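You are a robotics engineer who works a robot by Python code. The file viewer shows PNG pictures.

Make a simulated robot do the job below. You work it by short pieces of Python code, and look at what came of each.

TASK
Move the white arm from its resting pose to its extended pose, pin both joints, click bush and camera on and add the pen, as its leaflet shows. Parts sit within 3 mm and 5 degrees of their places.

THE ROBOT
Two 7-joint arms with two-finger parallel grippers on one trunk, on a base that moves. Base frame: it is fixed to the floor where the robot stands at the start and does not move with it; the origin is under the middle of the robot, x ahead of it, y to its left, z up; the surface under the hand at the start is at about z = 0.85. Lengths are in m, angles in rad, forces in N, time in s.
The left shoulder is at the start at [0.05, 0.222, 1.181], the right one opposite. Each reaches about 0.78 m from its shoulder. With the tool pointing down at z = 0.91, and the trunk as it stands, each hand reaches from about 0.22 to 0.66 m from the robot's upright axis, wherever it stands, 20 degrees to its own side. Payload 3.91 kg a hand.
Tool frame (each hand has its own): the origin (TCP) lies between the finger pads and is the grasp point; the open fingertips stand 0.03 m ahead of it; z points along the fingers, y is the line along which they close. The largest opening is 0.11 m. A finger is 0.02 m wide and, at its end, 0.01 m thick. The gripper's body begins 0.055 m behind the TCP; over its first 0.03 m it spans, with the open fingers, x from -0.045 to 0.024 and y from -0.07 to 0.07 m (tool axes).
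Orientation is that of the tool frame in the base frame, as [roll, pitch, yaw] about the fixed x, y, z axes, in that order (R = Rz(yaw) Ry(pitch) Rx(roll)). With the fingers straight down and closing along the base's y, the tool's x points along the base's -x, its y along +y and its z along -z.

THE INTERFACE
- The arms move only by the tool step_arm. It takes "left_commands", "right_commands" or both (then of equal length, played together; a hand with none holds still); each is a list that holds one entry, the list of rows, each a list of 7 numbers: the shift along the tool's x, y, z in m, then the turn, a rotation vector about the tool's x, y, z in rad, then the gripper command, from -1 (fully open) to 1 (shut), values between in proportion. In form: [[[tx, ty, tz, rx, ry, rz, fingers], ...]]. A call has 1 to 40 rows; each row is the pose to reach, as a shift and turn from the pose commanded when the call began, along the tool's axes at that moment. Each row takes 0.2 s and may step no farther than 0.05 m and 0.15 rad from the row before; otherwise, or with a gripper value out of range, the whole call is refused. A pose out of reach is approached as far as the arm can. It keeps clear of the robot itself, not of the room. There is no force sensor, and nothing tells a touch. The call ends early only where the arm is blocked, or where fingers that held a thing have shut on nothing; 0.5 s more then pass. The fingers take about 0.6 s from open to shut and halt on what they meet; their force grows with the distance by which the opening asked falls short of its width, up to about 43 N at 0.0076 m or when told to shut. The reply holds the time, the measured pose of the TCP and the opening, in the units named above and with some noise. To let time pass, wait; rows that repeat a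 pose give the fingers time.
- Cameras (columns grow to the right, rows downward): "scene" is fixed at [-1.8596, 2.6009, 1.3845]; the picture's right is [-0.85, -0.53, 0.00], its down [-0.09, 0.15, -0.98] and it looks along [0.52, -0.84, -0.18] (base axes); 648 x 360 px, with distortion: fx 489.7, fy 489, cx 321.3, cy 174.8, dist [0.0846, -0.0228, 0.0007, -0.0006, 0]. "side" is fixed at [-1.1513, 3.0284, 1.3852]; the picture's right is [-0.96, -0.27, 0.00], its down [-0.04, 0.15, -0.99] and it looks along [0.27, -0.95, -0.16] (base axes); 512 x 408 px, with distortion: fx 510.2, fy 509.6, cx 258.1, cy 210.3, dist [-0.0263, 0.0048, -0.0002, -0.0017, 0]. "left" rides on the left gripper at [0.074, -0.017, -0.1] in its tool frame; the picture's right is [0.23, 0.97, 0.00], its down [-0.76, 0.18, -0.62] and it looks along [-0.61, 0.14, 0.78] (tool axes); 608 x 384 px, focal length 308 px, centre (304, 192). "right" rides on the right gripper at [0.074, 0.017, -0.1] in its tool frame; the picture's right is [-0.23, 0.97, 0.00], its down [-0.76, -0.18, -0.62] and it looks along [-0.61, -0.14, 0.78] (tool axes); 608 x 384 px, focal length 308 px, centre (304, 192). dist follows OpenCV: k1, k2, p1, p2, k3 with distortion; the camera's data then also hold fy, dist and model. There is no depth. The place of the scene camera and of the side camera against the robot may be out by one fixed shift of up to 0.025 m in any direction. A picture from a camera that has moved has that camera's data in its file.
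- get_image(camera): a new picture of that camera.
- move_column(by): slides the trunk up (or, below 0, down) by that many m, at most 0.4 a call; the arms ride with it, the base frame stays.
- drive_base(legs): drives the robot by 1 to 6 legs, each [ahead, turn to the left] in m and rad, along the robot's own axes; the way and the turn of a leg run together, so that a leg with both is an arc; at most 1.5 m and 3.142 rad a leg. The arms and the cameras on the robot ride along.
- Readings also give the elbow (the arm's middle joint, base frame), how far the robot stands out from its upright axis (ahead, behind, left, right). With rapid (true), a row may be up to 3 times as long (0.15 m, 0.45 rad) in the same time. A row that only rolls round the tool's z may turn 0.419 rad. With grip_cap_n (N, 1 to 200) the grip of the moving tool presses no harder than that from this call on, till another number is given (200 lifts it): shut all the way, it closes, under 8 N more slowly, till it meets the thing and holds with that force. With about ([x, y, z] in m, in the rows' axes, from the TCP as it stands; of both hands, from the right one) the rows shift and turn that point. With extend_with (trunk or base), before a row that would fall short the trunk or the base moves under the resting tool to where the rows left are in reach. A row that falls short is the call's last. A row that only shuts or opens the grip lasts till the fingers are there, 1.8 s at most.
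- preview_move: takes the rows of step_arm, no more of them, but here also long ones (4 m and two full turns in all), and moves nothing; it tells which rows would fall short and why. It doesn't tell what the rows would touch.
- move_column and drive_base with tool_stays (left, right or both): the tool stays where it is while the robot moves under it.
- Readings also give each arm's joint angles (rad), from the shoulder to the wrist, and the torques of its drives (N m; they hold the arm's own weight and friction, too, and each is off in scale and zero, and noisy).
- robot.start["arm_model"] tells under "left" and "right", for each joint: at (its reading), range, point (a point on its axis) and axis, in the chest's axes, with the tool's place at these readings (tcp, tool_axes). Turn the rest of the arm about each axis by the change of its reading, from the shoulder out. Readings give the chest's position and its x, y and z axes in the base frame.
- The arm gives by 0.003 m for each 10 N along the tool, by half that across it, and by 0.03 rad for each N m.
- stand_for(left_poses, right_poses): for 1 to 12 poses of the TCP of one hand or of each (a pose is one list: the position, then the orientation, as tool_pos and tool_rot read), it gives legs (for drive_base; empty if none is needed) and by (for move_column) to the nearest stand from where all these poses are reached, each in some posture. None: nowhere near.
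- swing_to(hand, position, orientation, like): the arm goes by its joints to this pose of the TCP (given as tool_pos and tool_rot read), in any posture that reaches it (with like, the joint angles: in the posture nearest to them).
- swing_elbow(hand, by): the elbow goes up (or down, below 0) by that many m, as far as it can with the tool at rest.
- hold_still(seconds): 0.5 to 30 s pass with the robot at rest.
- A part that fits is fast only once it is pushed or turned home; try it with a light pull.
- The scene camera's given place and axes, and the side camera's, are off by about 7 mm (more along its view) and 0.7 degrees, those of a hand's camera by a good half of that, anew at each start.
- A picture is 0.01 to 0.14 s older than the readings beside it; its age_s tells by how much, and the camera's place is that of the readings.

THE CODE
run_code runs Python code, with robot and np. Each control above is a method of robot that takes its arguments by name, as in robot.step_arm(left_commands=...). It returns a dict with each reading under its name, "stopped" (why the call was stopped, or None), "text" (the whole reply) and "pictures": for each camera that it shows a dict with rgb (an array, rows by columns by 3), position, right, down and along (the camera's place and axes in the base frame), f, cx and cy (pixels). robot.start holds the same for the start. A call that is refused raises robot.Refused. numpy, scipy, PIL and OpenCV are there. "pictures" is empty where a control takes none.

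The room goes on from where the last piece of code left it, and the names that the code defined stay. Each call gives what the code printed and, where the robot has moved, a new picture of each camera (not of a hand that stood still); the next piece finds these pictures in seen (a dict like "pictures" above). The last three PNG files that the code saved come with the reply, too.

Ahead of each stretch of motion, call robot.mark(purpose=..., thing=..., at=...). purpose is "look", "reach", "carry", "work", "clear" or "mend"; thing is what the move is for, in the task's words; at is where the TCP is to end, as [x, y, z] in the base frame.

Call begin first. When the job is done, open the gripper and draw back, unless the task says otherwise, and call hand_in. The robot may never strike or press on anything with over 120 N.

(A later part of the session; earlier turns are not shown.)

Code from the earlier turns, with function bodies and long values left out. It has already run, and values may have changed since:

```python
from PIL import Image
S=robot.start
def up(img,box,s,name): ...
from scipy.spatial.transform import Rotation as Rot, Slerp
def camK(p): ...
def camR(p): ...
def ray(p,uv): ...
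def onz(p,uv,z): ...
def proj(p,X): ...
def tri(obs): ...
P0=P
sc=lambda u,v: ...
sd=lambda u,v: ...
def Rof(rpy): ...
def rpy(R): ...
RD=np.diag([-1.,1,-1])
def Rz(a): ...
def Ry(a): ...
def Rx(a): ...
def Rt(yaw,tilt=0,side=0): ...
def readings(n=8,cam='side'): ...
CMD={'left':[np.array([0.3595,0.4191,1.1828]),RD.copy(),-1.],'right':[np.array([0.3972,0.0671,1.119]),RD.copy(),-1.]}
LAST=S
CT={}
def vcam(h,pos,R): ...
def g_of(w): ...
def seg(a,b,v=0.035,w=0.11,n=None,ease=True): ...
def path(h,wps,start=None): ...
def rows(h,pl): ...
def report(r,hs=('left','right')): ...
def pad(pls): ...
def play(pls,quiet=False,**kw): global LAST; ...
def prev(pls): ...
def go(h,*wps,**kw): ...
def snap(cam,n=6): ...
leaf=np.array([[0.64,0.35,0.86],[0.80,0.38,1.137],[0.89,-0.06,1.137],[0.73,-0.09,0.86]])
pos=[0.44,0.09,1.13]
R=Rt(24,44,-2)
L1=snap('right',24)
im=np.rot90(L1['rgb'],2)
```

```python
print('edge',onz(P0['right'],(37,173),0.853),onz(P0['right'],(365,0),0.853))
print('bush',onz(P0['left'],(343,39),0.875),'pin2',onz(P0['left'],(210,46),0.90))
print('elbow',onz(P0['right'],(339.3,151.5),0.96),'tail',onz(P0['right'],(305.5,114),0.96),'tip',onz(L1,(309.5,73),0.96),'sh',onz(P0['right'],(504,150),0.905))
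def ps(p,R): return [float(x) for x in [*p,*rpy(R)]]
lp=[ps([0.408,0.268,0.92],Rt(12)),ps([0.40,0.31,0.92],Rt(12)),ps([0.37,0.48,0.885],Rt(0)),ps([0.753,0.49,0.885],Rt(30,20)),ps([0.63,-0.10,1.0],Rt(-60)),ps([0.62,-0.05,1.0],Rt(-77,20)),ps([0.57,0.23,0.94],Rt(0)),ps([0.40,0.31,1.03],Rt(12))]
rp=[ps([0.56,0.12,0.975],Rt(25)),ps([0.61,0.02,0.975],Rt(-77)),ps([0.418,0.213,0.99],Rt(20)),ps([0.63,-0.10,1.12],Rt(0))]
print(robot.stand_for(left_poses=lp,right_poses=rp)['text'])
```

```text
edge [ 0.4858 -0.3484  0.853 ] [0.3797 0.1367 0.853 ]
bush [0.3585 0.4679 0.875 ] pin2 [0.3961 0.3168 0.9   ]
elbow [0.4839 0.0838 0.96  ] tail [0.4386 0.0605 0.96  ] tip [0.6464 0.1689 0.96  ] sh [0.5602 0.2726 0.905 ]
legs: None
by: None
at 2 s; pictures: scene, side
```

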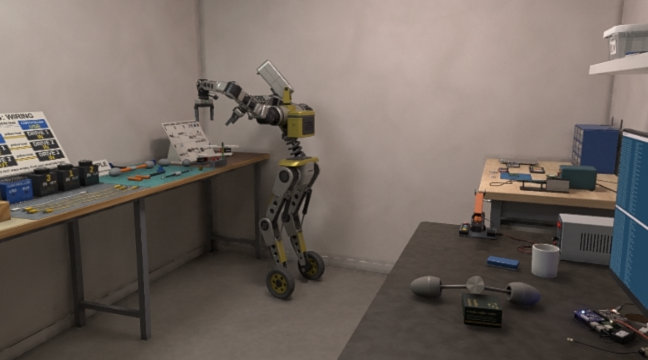

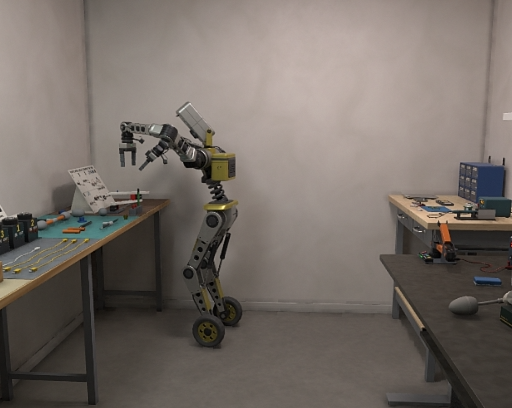

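```python
from scipy.optimize import least_squares
AM={h:{k:np.array(v,float) for k,v in m.items()} for h,m in S['arm_model'].items()}
def rod(a,t):
    a=a/np.linalg.norm(a);K=np.array([[0,-a[2],a[1]],[a[2],0,-a[0]],[-a[1],a[0],0]]);return np.eye(3)+np.sin(t)*K+(1-np.cos(t))*K@K
def fk(h,q):
    m=AM[h];R=np.eye(3);t=np.zeros(3);pts=[]
    for i in range(7):
        pts.append(R@m['point'][i]+t)
        Ri=rod(m['axis'][i],q[i]-m['at'][i]);ti=m['point'][i]-Ri@m['point'][i]
        t=R@ti+t;R=R@Ri
    return R@m['tcp']+t,R@m['tool_axes'].T,np.array(pts)
def ik(h,p,R,chest,head=0,q0=None):
    m=AM[h];H=Rz(head);pl=H.T@(np.array(p)-chest);Rl=H.T@R
    lo,hi=m['range'][:,0]+.03,m['range'][:,1]-.03
    q0=np.clip(np.array(q0 if q0 is not None else LAST[h+'_joint angles']),lo+1e-3,hi-1e-3)
    def f(q):
        a,b,_=fk(h,q);return np.r_[a-pl,0.2*Rot.from_matrix(b@Rl.T).as_rotvec(),0.002*(q-q0)]
    s=least_squares(f,q0,bounds=(lo,hi),max_nfev=60);return s.x,np.linalg.norm(s.fun[:6])
print(fk('right',LAST['right_joint angles'])[0]+LAST['chest position'])
for ch in([0.13,0,1.18],[0.17,0,1.18]):
  print(ch)
  for h,L in(('left',lp),('right',rp)):
    for x in L:
        q,e=ik(h,x[:3],Rof(x[3:]),np.array(ch));print(h,x[:3],np.round(q,2),round(e,4),np.round(fk(h,q)[2][3]+ch,2))
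for x in lp: print(x[:3],robot.stand_for(left_poses=[x])['text'].replace('\n',' '))
for x in rp: print(x[:3],robot.stand_for(right_poses=[x])['text'].replace('\n',' '))
```

```text
[0.4393 0.0909 1.1299]
[0.13, 0, 1.18]
left [0.408, 0.268, 0.92] [-0.79  2.07  0.35  2.43  1.43 -0.99  1.38] 0.0001 [0.3  0.48 1.27]
left [0.4, 0.31, 0.92] [-0.52  1.8   0.13  2.41  1.39 -1.15  1.16] 0.0001 [0.23 0.51 1.23]
left [0.37, 0.48, 0.885] [-0.06  2.07 -0.81  2.06  1.77 -0.61  0.18] 0.0001 [0.2  0.49 1.31]
left [0.753, 0.49, 0.885] [-1.12  2.54  0.1   1.17  2.44 -0.4   0.51] 0.0631 [0.41 0.39 1.27]
left [0.63, -0.1, 1.0] [-1.12  2.54  1.12  1.94  1.81 -0.76  0.19] 0.1879 [0.41 0.38 1.28]
left [0.62, -0.05, 1.0] [-1.12  2.54  1.05  1.92  1.88 -0.6  -0.19] 0.1122 [0.41 0.38 1.28]
left [0.57, 0.23, 0.94] [-0.98  2.54  0.56  1.81  1.99 -0.89  0.81] 0.0 [0.4  0.38 1.3 ]
left [0.4, 0.31, 1.03] [ 0.05  2.01 -0.05  2.44  1.87 -1.24  1.  ] 0.0 [0.19 0.49 1.31]
right [0.56, 0.12, 0.975] [ 1.5  -0.16 -1.52  1.16 -1.66  1.6  -2.26] 0.0 [ 0.47 -0.15  1.16]
right [0.61, 0.02, 0.975] [ 1.48  0.11 -1.49  1.28 -1.68  1.61 -0.64] 0.0 [ 0.48 -0.24  1.15]
right [0.418, 0.213, 0.99] [ 1.57 -0.37 -1.57  1.37 -1.58  1.52 -1.75] 0.0157 [ 0.45 -0.1   1.18]
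right [0.63, -0.1, 1.12] [ 1.74  0.39 -1.39  1.34 -1.48  1.85 -2.17] 0.0 [ 0.46 -0.32  1.23]
[0.17, 0, 1.18]
left [0.408, 0.268, 0.92] [-0.75  1.99  0.29  2.48  1.41 -1.03  1.36] 0.016 [0.32 0.49 1.26]
left [0.4, 0.31, 0.92] [-0.16  1.81 -0.3   2.48  1.39 -1.11  1.14] 0.0112 [0.25 0.51 1.24]
left [0.37, 0.48, 0.885] [-0.02  2.15 -0.98  2.14  1.75 -0.48  0.14] 0.0001 [0.23 0.48 1.33]
left [0.753, 0.49, 0.885] [-1.12  2.54  0.05  1.2   2.49 -0.4   0.48] 0.0355 [0.45 0.39 1.27]
left [0.63, -0.1, 1.0] [-1.12  2.54  1.14  2.01  1.8  -0.79  0.26] 0.1758 [0.45 0.38 1.28]
left [0.62, -0.05, 1.0] [-1.12  2.54  1.07  2.    1.83 -0.62 -0.09] 0.0984 [0.45 0.38 1.28]
left [0.57, 0.23, 0.94] [-0.88  2.54  0.46  1.99  1.95 -0.8   0.9 ] 0.0 [0.42 0.38 1.33]
left [0.4, 0.31, 1.03] [ 0.22  2.12 -0.25  2.48  1.98 -1.18  0.89] 0.0169 [0.21 0.48 1.33]
right [0.56, 0.12, 0.975] [ 1.51 -0.13 -1.55  1.35 -1.64  1.59 -2.1 ] 0.0 [ 0.51 -0.16  1.16]
right [0.61, 0.02, 0.975] [ 1.5   0.17 -1.52  1.48 -1.65  1.6  -0.49] 0.0 [ 0.52 -0.25  1.16]
right [0.418, 0.213, 0.99] [ 1.57 -0.37 -1.57  1.5  -1.58  1.5  -1.62] 0.0205 [ 0.49 -0.1   1.18]
right [0.63, -0.1, 1.12] [ 1.75  0.47 -1.4   1.55 -1.41  1.83 -2.03] 0.0 [ 0.49 -0.34  1.23]
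[0.408, 0.268, 0.92] legs: [] by: 0.0
[0.4, 0.31, 0.92] legs: [] by: 0.0
[0.37, 0.48, 0.885] legs: [] by: 0.0
[0.753, 0.49, 0.885] legs: [[0.0, 0.321], [0.2372, 0.0], [0.0, -0.321]] by: 0.0
[0.63, -0.1, 1.0] legs: [[0.0, -0.464], [0.1677, 0.0], [0.0, 0.202]] by: 0.0
[0.62, -0.05, 1.0] legs: [[0.075, 0.0], [0.0, -0.262]] by: 0.0
[0.57, 0.23, 0.94] legs: [[0.075, 0.0]] by: 0.0
[0.4, 0.31, 1.03] legs: [] by: 0.0
[0.56, 0.12, 0.975] legs: [[0.0, 0.464], [0.1677, 0.0], [0.0, -0.464]] by: 0.0
[0.61, 0.02, 0.975] legs: [[0.0, 0.464], [0.1677, 0.0], [0.0, -0.464]] by: 0.0
[0.418, 0.213, 0.99] legs: [[0.0, 0.785], [0.1061, 0.0], [0.0, -0.785]] by: 0.0
[0.63, -0.1, 1.12] legs: [[0.15, 0.0]] by: 0.0
at 2 s; pictures: scene, side
```

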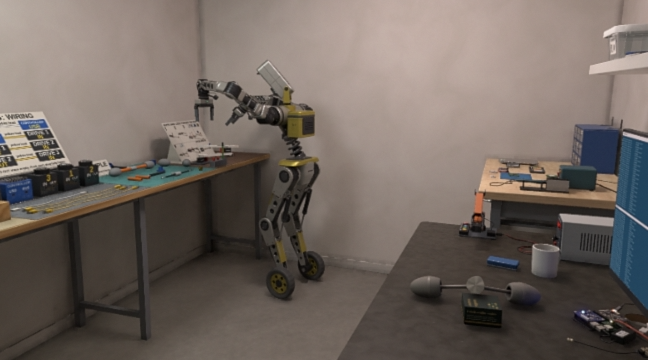

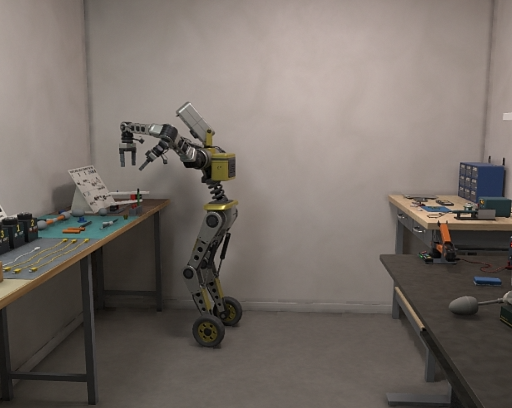

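```python
QL=[1.5,0.4,1.4,1.6,1.6,-1.5,1.5]
for ch,hd in(([0.13,0,1.18],0),([0.15,0,1.18],0),([0.14,0.02,1.18],10),([0.13,0,1.14],0)):
  print(ch,hd)
  for x in lp:
        q,e=ik('left',x[:3],Rof(x[3:]),np.array(ch),hd,QL);print(x[:3],np.round(q,2),round(e,4),np.round(Rz(hd)@fk('left',q)[2][3]+ch,2))
up(seen['side']['rgb'],(110,90,290,360),4,'a.png')
up(seen['scene']['rgb'],(170,50,350,320),4,'b.png')
```

```text
[0.13, 0, 1.18] 0
[0.408, 0.268, 0.92] [ 0.12  0.94 -0.23  2.43  1.08 -1.98  1.07] 0.0 [0.22 0.46 1.  ]
[0.4, 0.31, 0.92] [-0.12  0.94  0.07  2.41  1.08 -1.98  0.88] 0.0 [0.18 0.46 1.  ]
[0.37, 0.48, 0.885] [-0.45  0.74  0.7   2.06  0.92 -1.94 -0.12] 0.0001 [0.1  0.43 0.98]
[0.753, 0.49, 0.885] [ 1.1   0.46 -0.12  0.46  0.25 -1.25  0.18] 0.0002 [0.43 0.35 1.08]
[0.63, -0.1, 1.0] [ 1.26 -0.35 -0.82  0.82  0.72 -1.91 -0.16] 0.0001 [0.45 0.11 1.11]
[0.62, -0.05, 1.0] [ 1.06  0.02 -0.81  1.4   0.96 -1.77 -0.34] 0.0 [0.45 0.22 1.05]
[0.57, 0.23, 0.94] [ 0.8   0.69 -0.69  1.81  1.05 -1.98  0.75] 0.0 [0.36 0.4  1.03]
[0.4, 0.31, 1.03] [-0.09  1.63  0.24  2.44  1.73 -1.62  1.09] 0.0002 [0.2  0.52 1.2 ]
[0.15, 0, 1.18] 0
[0.408, 0.268, 0.92] [ 0.03  0.95 -0.17  2.48  1.08 -1.98  1.08] 0.0023 [0.22 0.46 1.01]
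[0.4, 0.31, 0.92] [-0.23  0.93  0.16  2.48  1.07 -1.98  0.88] 0.0001 [0.18 0.46 1.  ]
[0.37, 0.48, 0.885] [-0.51  0.68  0.77  2.1   0.92 -1.95 -0.16] 0.0001 [0.1  0.42 0.98]
[0.753, 0.49, 0.885] [ 0.95  0.52 -0.15  0.73  0.34 -1.36  0.24] 0.0001 [0.42 0.37 1.04]
[0.63, -0.1, 1.0] [ 1.23 -0.29 -0.89  0.97  0.81 -1.94 -0.06] 0.0001 [0.47 0.12 1.1 ]
[0.62, -0.05, 1.0] [ 1.04  0.06 -0.84  1.5   0.99 -1.78 -0.27] 0.0 [0.46 0.22 1.04]
[0.57, 0.23, 0.94] [ 0.77  0.73 -0.68  1.9   1.08 -1.98  0.8 ] 0.0 [0.37 0.41 1.02]
[0.4, 0.31, 1.03] [ 0.12  1.3   0.19  2.48  1.66 -1.98  1.13] 0.0038 [0.23 0.51 1.11]
[0.14, 0.02, 1.18] 10
[0.408, 0.268, 0.92] [ 0.54  0.82 -0.7   2.33  1.08 -1.98  1.15] 0.0001 [0.23 0.47 1.  ]
[0.4, 0.31, 0.92] [ 0.36  0.89 -0.47  2.34  1.08 -1.98  0.98] 0.0 [0.2  0.48 1.  ]
[0.37, 0.48, 0.885] [-0.22  0.92  0.28  2.06  1.   -1.86  0.06] 0.0 [0.09 0.48 1.  ]
[0.753, 0.49, 0.885] [ 1.3   0.21 -0.28  0.15  0.26 -1.07  0.2 ] 0.0073 [0.42 0.35 1.12]
[0.63, -0.1, 1.0] [ 1.59 -0.37 -1.57  0.83  1.58 -1.48 -0.02] 0.0304 [0.44 0.17 1.19]
[0.62, -0.05, 1.0] [ 1.12 -0.24 -0.89  1.16  0.93 -1.7  -0.42] 0.0001 [0.42 0.21 1.07]
[0.57, 0.23, 0.94] [ 0.93  0.43 -0.85  1.67  0.99 -1.98  0.73] 0.0 [0.36 0.4  1.03]
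[0.4, 0.31, 1.03] [-0.65  2.08  0.71  2.36  1.86 -1.28  1.11] 0.0001 [0.21 0.52 1.3 ]
[0.13, 0, 1.14] 0
[0.408, 0.268, 0.92] [ 0.3   1.06 -0.29  2.46  1.29 -1.98  1.19] 0.0 [0.24 0.48 1.  ]
[0.4, 0.31, 0.92] [-0.33  1.63  0.17  2.44  1.48 -1.43  1.1 ] 0.0002 [0.21 0.52 1.15]
[0.37, 0.48, 0.885] [-0.5   0.85  0.78  2.1   1.07 -1.98 -0.03] 0.0 [0.1  0.45 0.97]
[0.753, 0.49, 0.885] [ 1.11  0.49 -0.16  0.58  0.29 -1.37  0.2 ] 0.0001 [0.43 0.36 1.04]
[0.63, -0.1, 1.0] [ 1.34 -0.37 -0.78  0.79  0.74 -1.97 -0.16] 0.0001 [0.45 0.1  1.09]
[0.62, -0.05, 1.0] [ 1.14  0.   -0.78  1.39  1.   -1.84 -0.31] 0.0001 [0.46 0.21 1.03]
[0.57, 0.23, 0.94] [ 0.97  0.75 -0.8   1.82  1.21 -1.98  0.83] 0.0001 [0.38 0.41 1.02]
[0.4, 0.31, 1.03] [-0.07  1.69  0.38  2.4   1.88 -1.68  1.08] 0.0001 [0.2  0.52 1.18]
at 2 s; pictures: a.png, b.png
```

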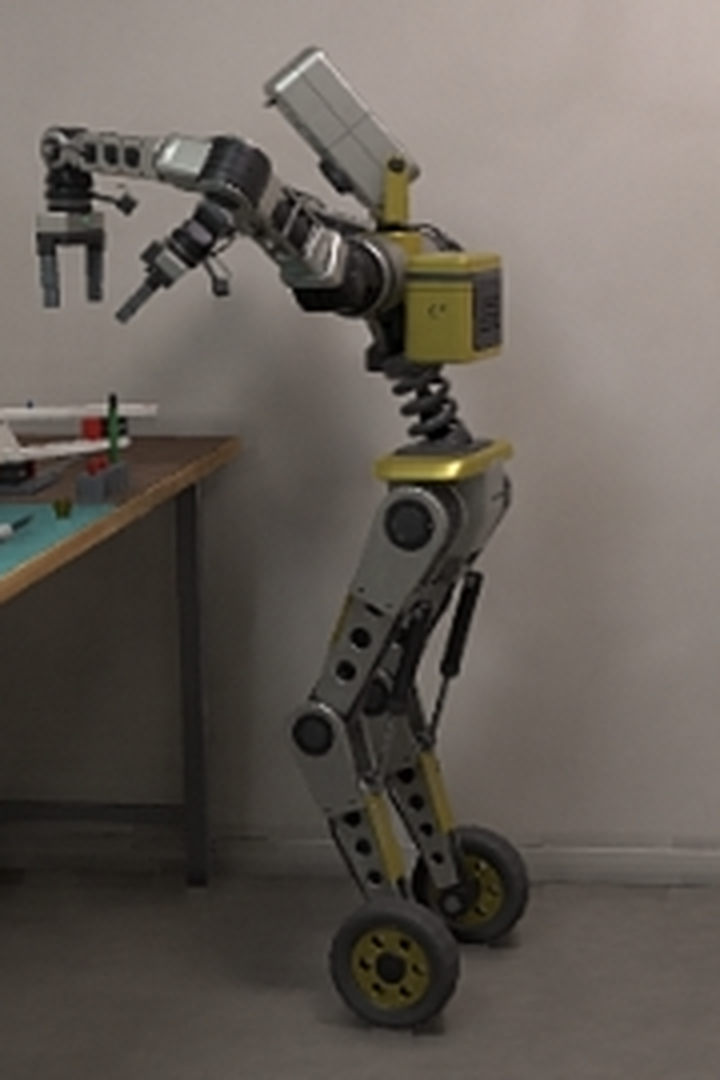

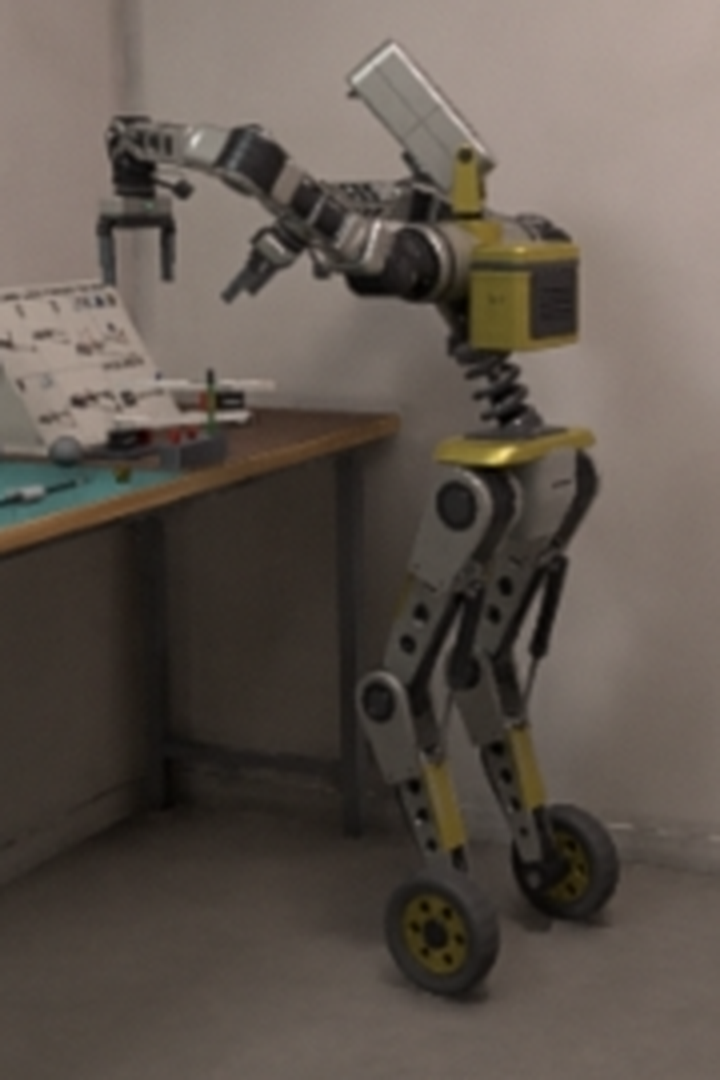

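```python
V={}  # views: name -> picture (with hand)
def keep(name,h,p): p=dict(p);p['hand']=h;V[name]=p;return p
keep('r0','right',P0['right']);keep('l0','left',snap('left',8));keep('r1','right',L1)
robot.mark(purpose='reach',thing='white arm',at=[0.57,0.09,1.13])
r=robot.drive_base(legs=[[0.13,0.0]]);LAST=r;print(r['text'])
def sync(r,hs=('left','right')):
    for h in hs: CMD[h][0]=np.array(r[h+'_tool_pos'],float);CMD[h][1]=Rof(r[h+'_tool_rot'])
sync(r)
keep('r2','right',snap('right',10));keep('l1','left',snap('left',10))
up(np.rot90(V['r2']['rgb'],2),(100,120,608,384),3,'a.png')
up(np.rot90(V['l1']['rgb'],2),(100,120,608,384),3,'b.png')
```

```text
clock: 4.2
left_tool_pos: [0.4878, 0.4206, 1.1827]
left_tool_rot: [-3.14, 0.0, -3.139]
left_width: 0.11
left_joint angles: [-0.054, 2.124, 0.241, 1.712, 2.143, -1.646, 0.248]
left_joint torques: [5.94, 9.17, 4.18, -3.34, 0.09, 0.04, -0.07]
left_elbow: [0.2078, 0.4731, 1.341]
right_tool_pos: [0.5696, 0.0908, 1.1294]
right_tool_rot: [-3.112, 0.771, -2.726]
right_width: 0.1099
right_joint angles: [1.836, 0.148, -1.529, 1.845, -2.051, 1.41, -1.78]
right_joint torques: [11.83, 1.0, 5.74, -2.04, -0.77, -0.22, -0.09]
right_elbow: [0.4648, -0.2452, 1.2587]
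trunk travel left (down, up): [-0.423, 0.06]
robot x, y, heading: [0.1268, 0.0024, 0.004]
stands out: [0.491, 0.293, 0.541, 0.297]
chest position: [0.1305, -0.0003, 1.181]
chest axes: [[1.0, 0.0014, 0.0004], [-0.0014, 1.0, 0.0], [-0.0004, 0.0, 1.0]]
at 4 s; pictures: scene, right, left, side, a.png, b.png
```

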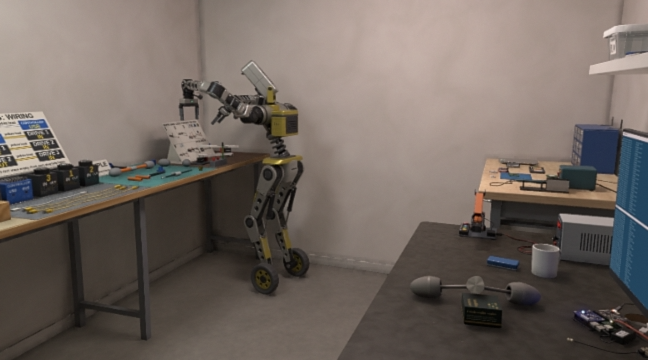

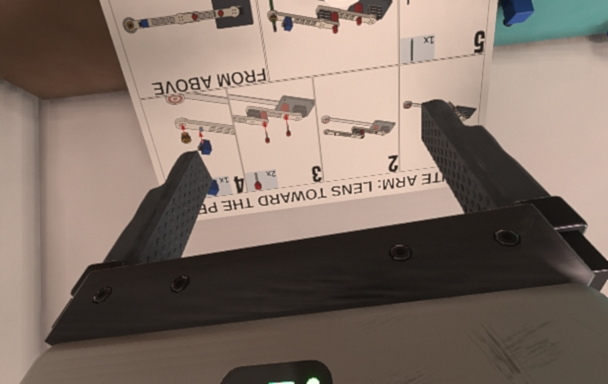

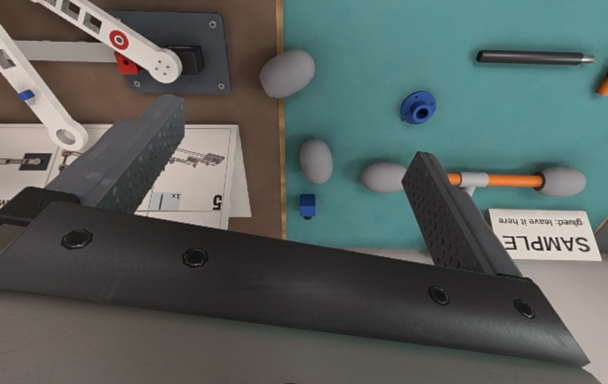

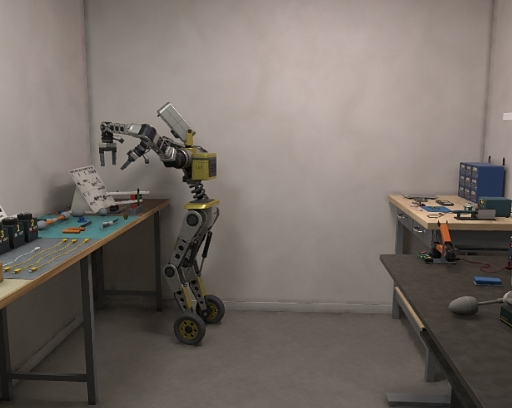

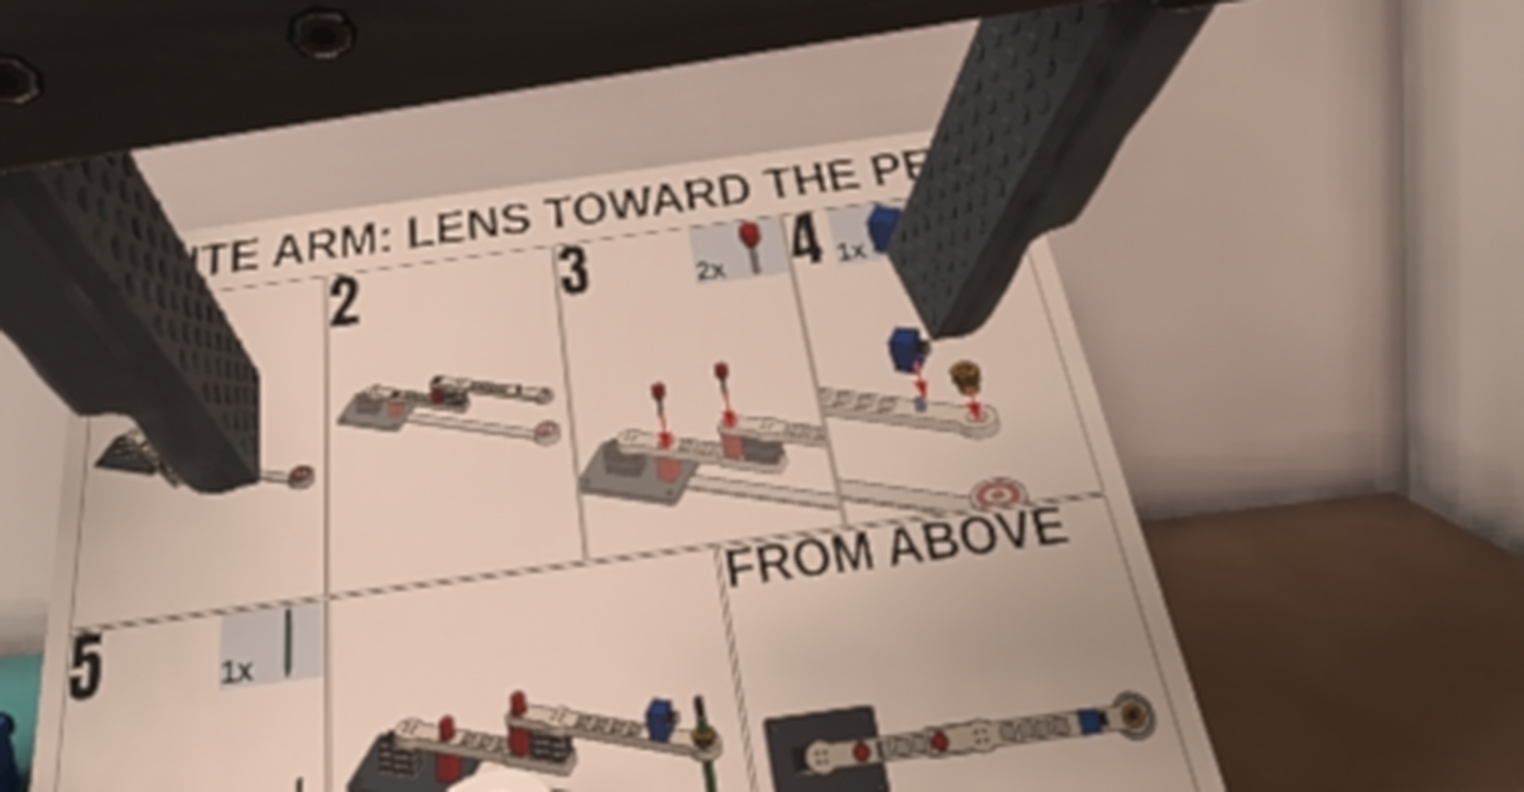

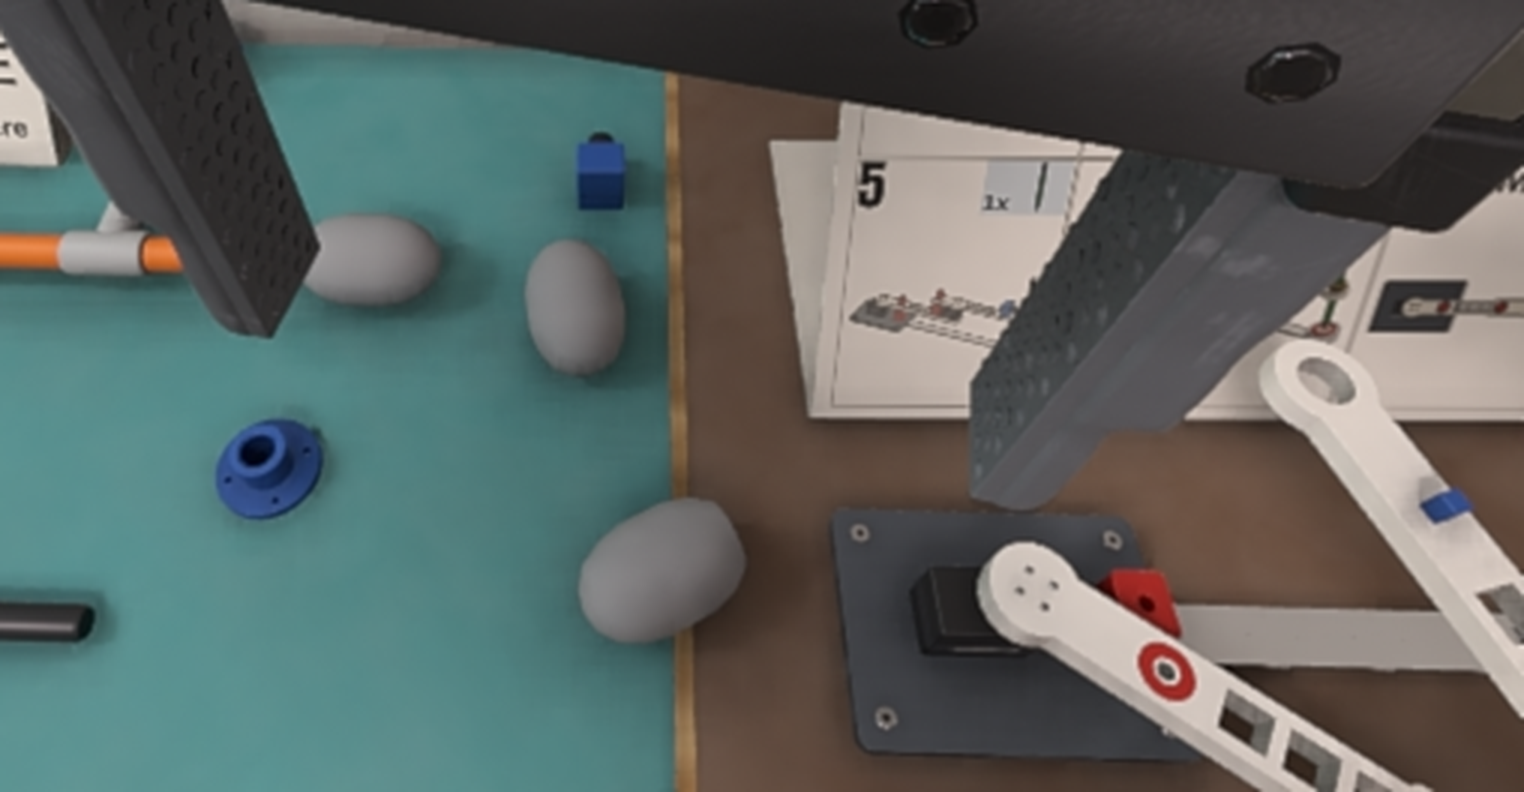

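```python
for k in V: print(k,V[k]['position'],V[k]['right'],V[k]['along'])
pos=[0.518,0.095,1.10];R=Rt(27.6)
print(np.round(proj(vcam('right',pos,R),[[0.484,0.084,0.96],[0.646,0.169,0.96],[0.56,0.273,0.905],[0.631,-0.102,0.88]])))
robot.mark(purpose='reach',thing='white arm',at=pos)
go('right',dict(p=pos,R=R))
keep('r3','right',snap('right',10))
up(V['r3']['rgb'],(0,0,608,270),2.6,'a.png')
print(V['r3']['position'],vcam('right',pos,R)['position'])
```

```text
r0 [0.3242 0.0855 1.2187] [0.2275 0.9738 0.0014] [ 0.6074 -0.1408 -0.7818]
l0 [0.2846 0.4019 1.2825] [-0.2282  0.9736  0.0003] [ 0.606   0.1422 -0.7826]
r1 [0.3188 0.0588 1.1484] [-0.2256  0.9646  0.1366] [ 0.9602  0.2439 -0.1362]
r2 [0.4498 0.0601 1.1498] [-0.2274  0.9644  0.1355] [ 0.9598  0.2455 -0.1361]
l1 [0.4123 0.4032 1.2829] [-0.2284  0.9736  0.0006] [ 0.6069  0.1428 -0.7819]
[[301.  21.]
 [342. 212.]
 [454. 138.]
 [103. 107.]]
right pos [0.5184, 0.0951, 1.1005] err mm [0.4 0.1 0.5] rot err deg [-0.26  0.06  0.17] w 0.1099
   q [1.77, -0.058, -1.433, 1.379, -1.398, 1.733, -2.161] tq [12.7, 1.19, 5.43, -1.27, -0.14, -0.15, -0.09] elbow [0.4694, -0.1856, 1.244]
  stopped: None t 6.5 chest [0.131, -0.0002, 1.181]
[0.4454 0.0772 1.2005] [0.4445 0.0758 1.2   ]
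at 6 s; pictures: scene, right, side, a.png
```

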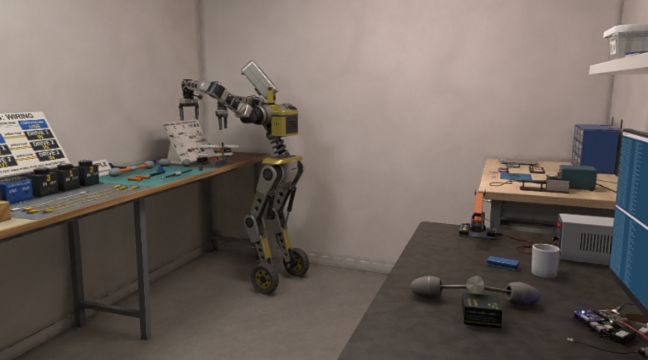

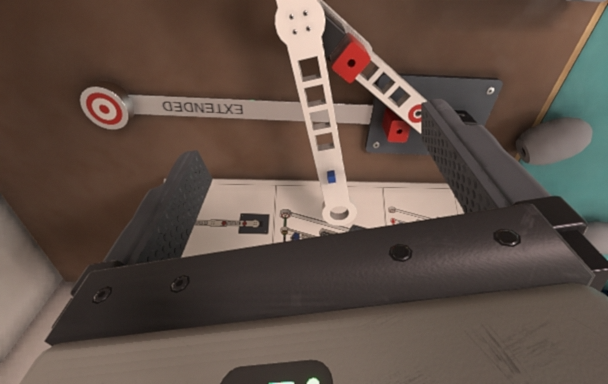

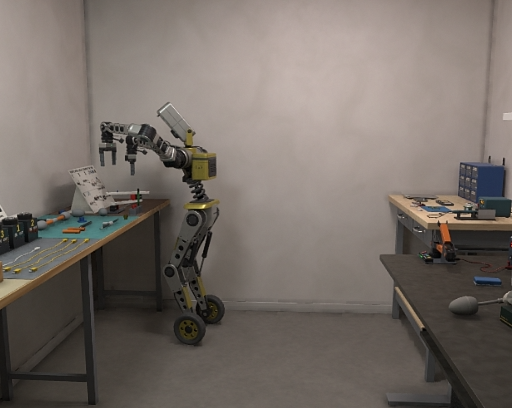

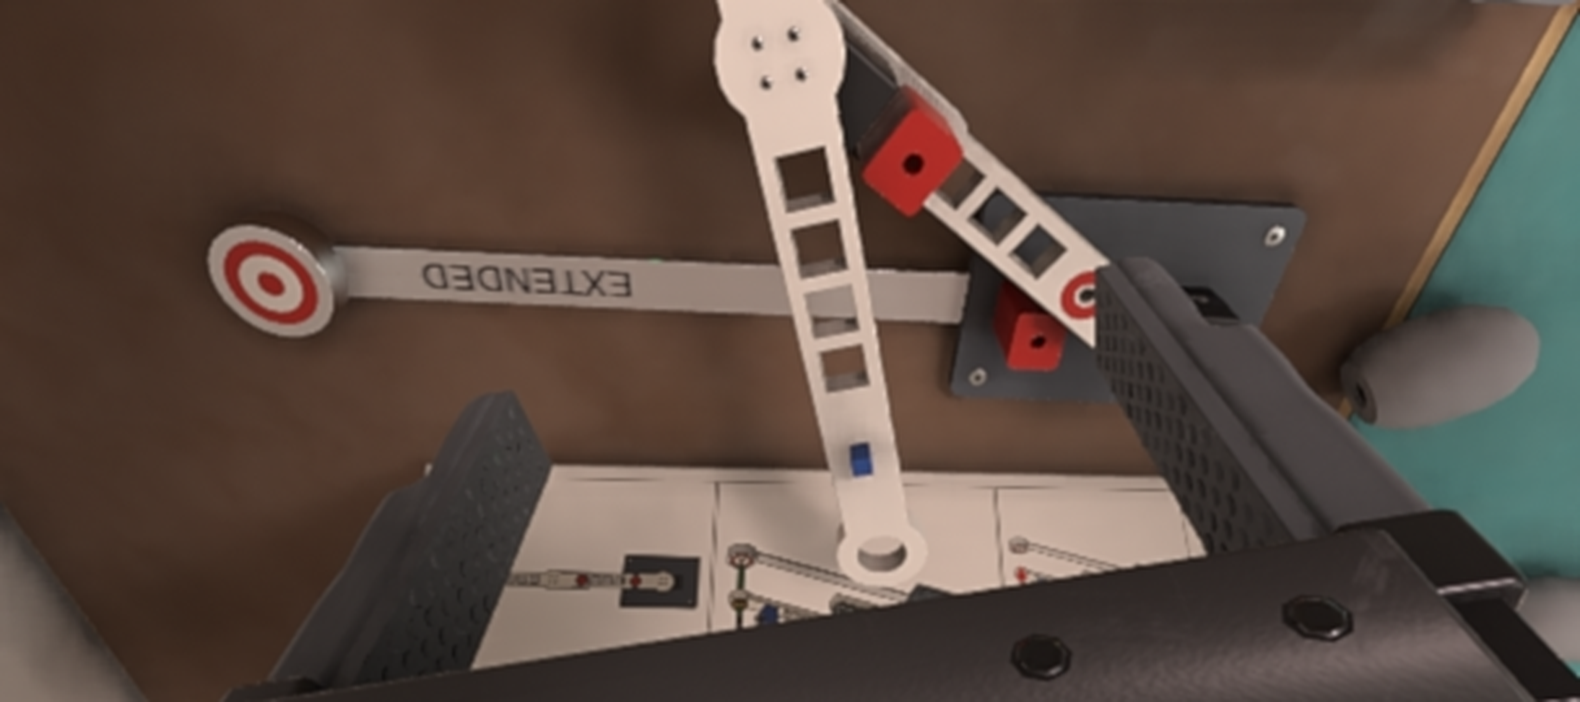

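```python
from scipy.ndimage import map_coordinates
from scipy.optimize import minimize
from PIL import ImageDraw
def samp(img,u,v,order=1):
    return np.stack([map_coordinates(img[...,c].astype(float),[v,u],order=order,mode='nearest') for c in range(3)],-1)
def sym(img,uv,r):
    x0,y0=int(uv[0]),int(uv[1]);m=int(r+6)
    sub=np.pad(img,((m,m),(m,m),(0,0)),mode='edge')[y0:y0+2*m+1,x0:x0+2*m+1]
    g=np.arange(-r,r+.01,.5);dx,dy=np.meshgrid(g,g);k=dx**2+dy**2<=r*r;dx,dy=dx[k],dy[k]
    f=lambda c:((samp(sub,c[0]+dx,c[1]+dy,3)-samp(sub,c[0]-dx,c[1]-dy,3))**2).mean()
    c0=np.array([uv[0]-x0+m,uv[1]-y0+m])
    s=minimize(f,c0,method='Nelder-Mead',options=dict(xatol=.02,initial_simplex=[c0,c0+[.4,0],c0+[0,.4]]))
    c=s.x+[x0-m,y0-m]
    return c if np.linalg.norm(c-uv)<2 else np.array(uv,float)
def montage(items,name,half=12,s=8,cols=8):
    W=(2*half+1)*s;rowsn=(len(items)+cols-1)//cols
    M=Image.new('RGB',(W*min(cols,len(items)),W*rowsn))
    for i,(lab,img,uv) in enumerate(items):
        x0,y0=int(round(uv[0]))-half,int(round(uv[1]))-half
        t=Image.fromarray(img).crop((x0,y0,x0+2*half+1,y0+2*half+1)).resize((W,W),Image.BICUBIC);d=ImageDraw.Draw(t)
        x,y=(uv[0]-x0+.5)*s,(uv[1]-y0+.5)*s
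        d.line([x-7,y,x+7,y],fill=(0,255,0));d.line([x,y-7,x,y+7],fill=(0,255,0));d.text((2,2),f'{lab} {uv[0]:.1f},{uv[1]:.1f}',fill=(255,255,0))
        M.paste(t,(W*(i%cols),W*(i//cols)))
    M.save(name)
OBS={}
def add(lst,name='a.png'):
    it=[]
    for pt,v,uv,r in lst:
        c=sym(V[v]['rgb'],uv,r) if r else np.array(uv,float);OBS[(pt,v)]=c;it.append((pt+' '+v,V[v]['rgb'],c))
    montage(it,name)
add([('T','r0',(231,228),8),('T','r3',(103.5,109),8),('E','r0',(339.3,151.5),10),('E','r3',(299.5,22.3),14),
('B2','r0',(386.5,152),5),('B2','r3',(351,62.5),7),('B2','l0',(33,109),5),('B1','r3',(399,131),5),('B1','l1',(125.3,62.5),4.5),
('H1','r3',(417.5,113.3),0),('H1','l1',(118.5,40),11),('H2','r0',(305.5,114),11),('Sh','l1',(162,67.5),9),
('TIP','r1',(309.3,73),0),('TIP','r3',(339,212.3),0),('TIP','l1',(65.3,136.7),0),
('s1','r0',(525,91),4),('s1','l0',(208.5,118.5),4),('s1','l1',(212,24),5),('s1','r3',(490,90.3),5),
('s2','r0',(526,141.5),4),('s2','l0',(215.5,162),4),('s2','l1',(221,86),4.5),
('s3','r0',(437.5,172.5),4),('s3','l1',(136.5,83.5),4.5),('s3','r3',(375.7,144.7),4.5),('s4','l0',(129.5,117),4),
('pen','r0',(512,61),0),('pen','l0',(66.5,63),0),('pinA','r0',(524,8),0),('pinA','l0',(165.5,45),0),('pinB','l0',(209.5,46),0)])
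```

```text
at 6 s; pictures: a.png
```

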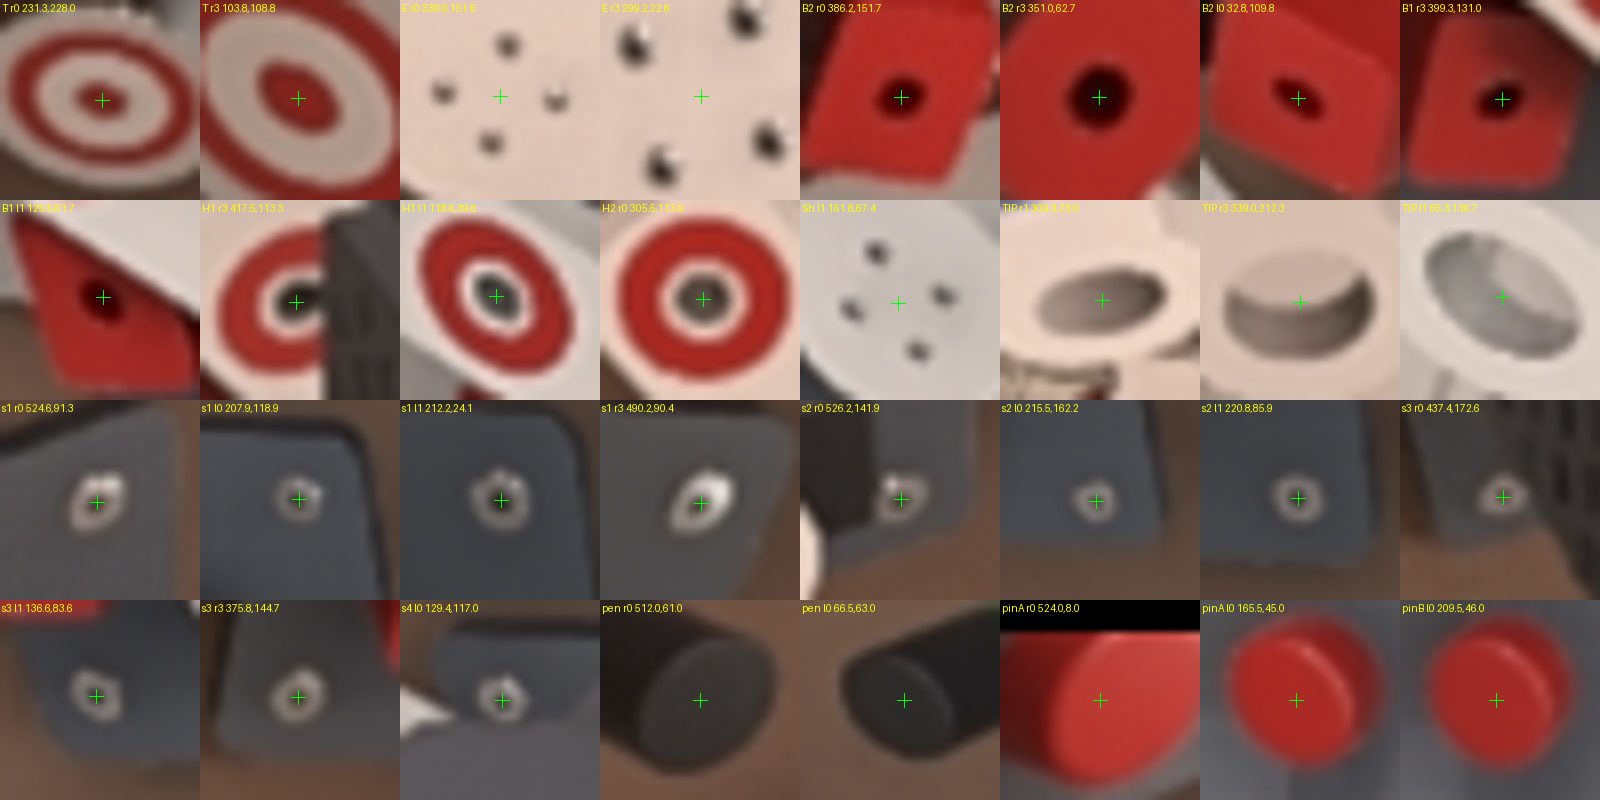

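```python
for k,uv in {('B1','l1'):(125.3,62.2),('TIP','r3'):(338.9,212.6),('TIP','r1'):(309.2,73.2),('TIP','l1'):(65.4,136.5),('pen','r0'):(513,62),('pen','l0'):(65.6,63.9),('pinA','r0'):(527.5,8.5),('pinA','l0'):(164.8,45.3),('pinB','l0'):(209,46.3)}.items(): OBS[k]=np.array(uv,float)
def zoom(img,box,s,name=None,gam=1.,step=10,pts=(),lines=()):
    a=(255*(img/255.)**gam).astype(np.uint8)
    t=Image.fromarray(a).crop(box);t=t.resize((t.width*s,t.height*s),Image.BICUBIC);d=ImageDraw.Draw(t)
    X=lambda u:(u-box[0]+.5)*s;Y=lambda v:(v-box[1]+.5)*s
    if step:
        us=range(-(-box[0]//step)*step,box[2],step);vs=range(-(-box[1]//step)*step,box[3],step)
        for u in us:
            d.text((X(u)-8,0),str(u),fill=(255,255,0))
            for v in vs: d.ellipse([X(u)-1,Y(v)-1,X(u)+1,Y(v)+1],fill=(255,255,0))
        for v in vs: d.text((0,Y(v)-5),str(v),fill=(255,255,0))
    for u,v in pts:
        d.line([X(u)-6,Y(v),X(u)+6,Y(v)],fill=(0,255,0));d.line([X(u),Y(v)-6,X(u),Y(v)+6],fill=(0,255,0))
    for L in lines: d.line([(X(u),Y(v)) for u,v in L],fill=(0,255,255))
    if name: t.save(name)
    return t
def hcat(ims,name):
    M=Image.new('RGB',(sum(i.width for i in ims),max(i.height for i in ims)));x=0
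    for i in ims: M.paste(i,(x,0));x+=i.width
    M.save(name)
hcat([zoom(V['r2']['rgb'],(120,140,225,275),7,gam=.6),zoom(V['r2']['rgb'],(405,90,520,225),7,gam=.6)],'a.png')
hcat([zoom(V['l1']['rgb'],(90,85,200,225),7,gam=.6),zoom(V['l0']['rgb'],(390,140,500,280),7,gam=.6)],'b.png')
montage([(h,(255*(V[v]['rgb']/255.)**.6).astype(np.uint8),uv) for h,v,L in(('r','r3',[(101.5,294),(179.5,283),(400,252),(507,237)]),('l','l1',[(76.5,239),(194.5,257),(439,295),(524.5,308.5)])) for uv in L],'c.png',half=20,s=8,cols=4)
```

```text
at 6 s; pictures: a.png, b.png, c.png
```

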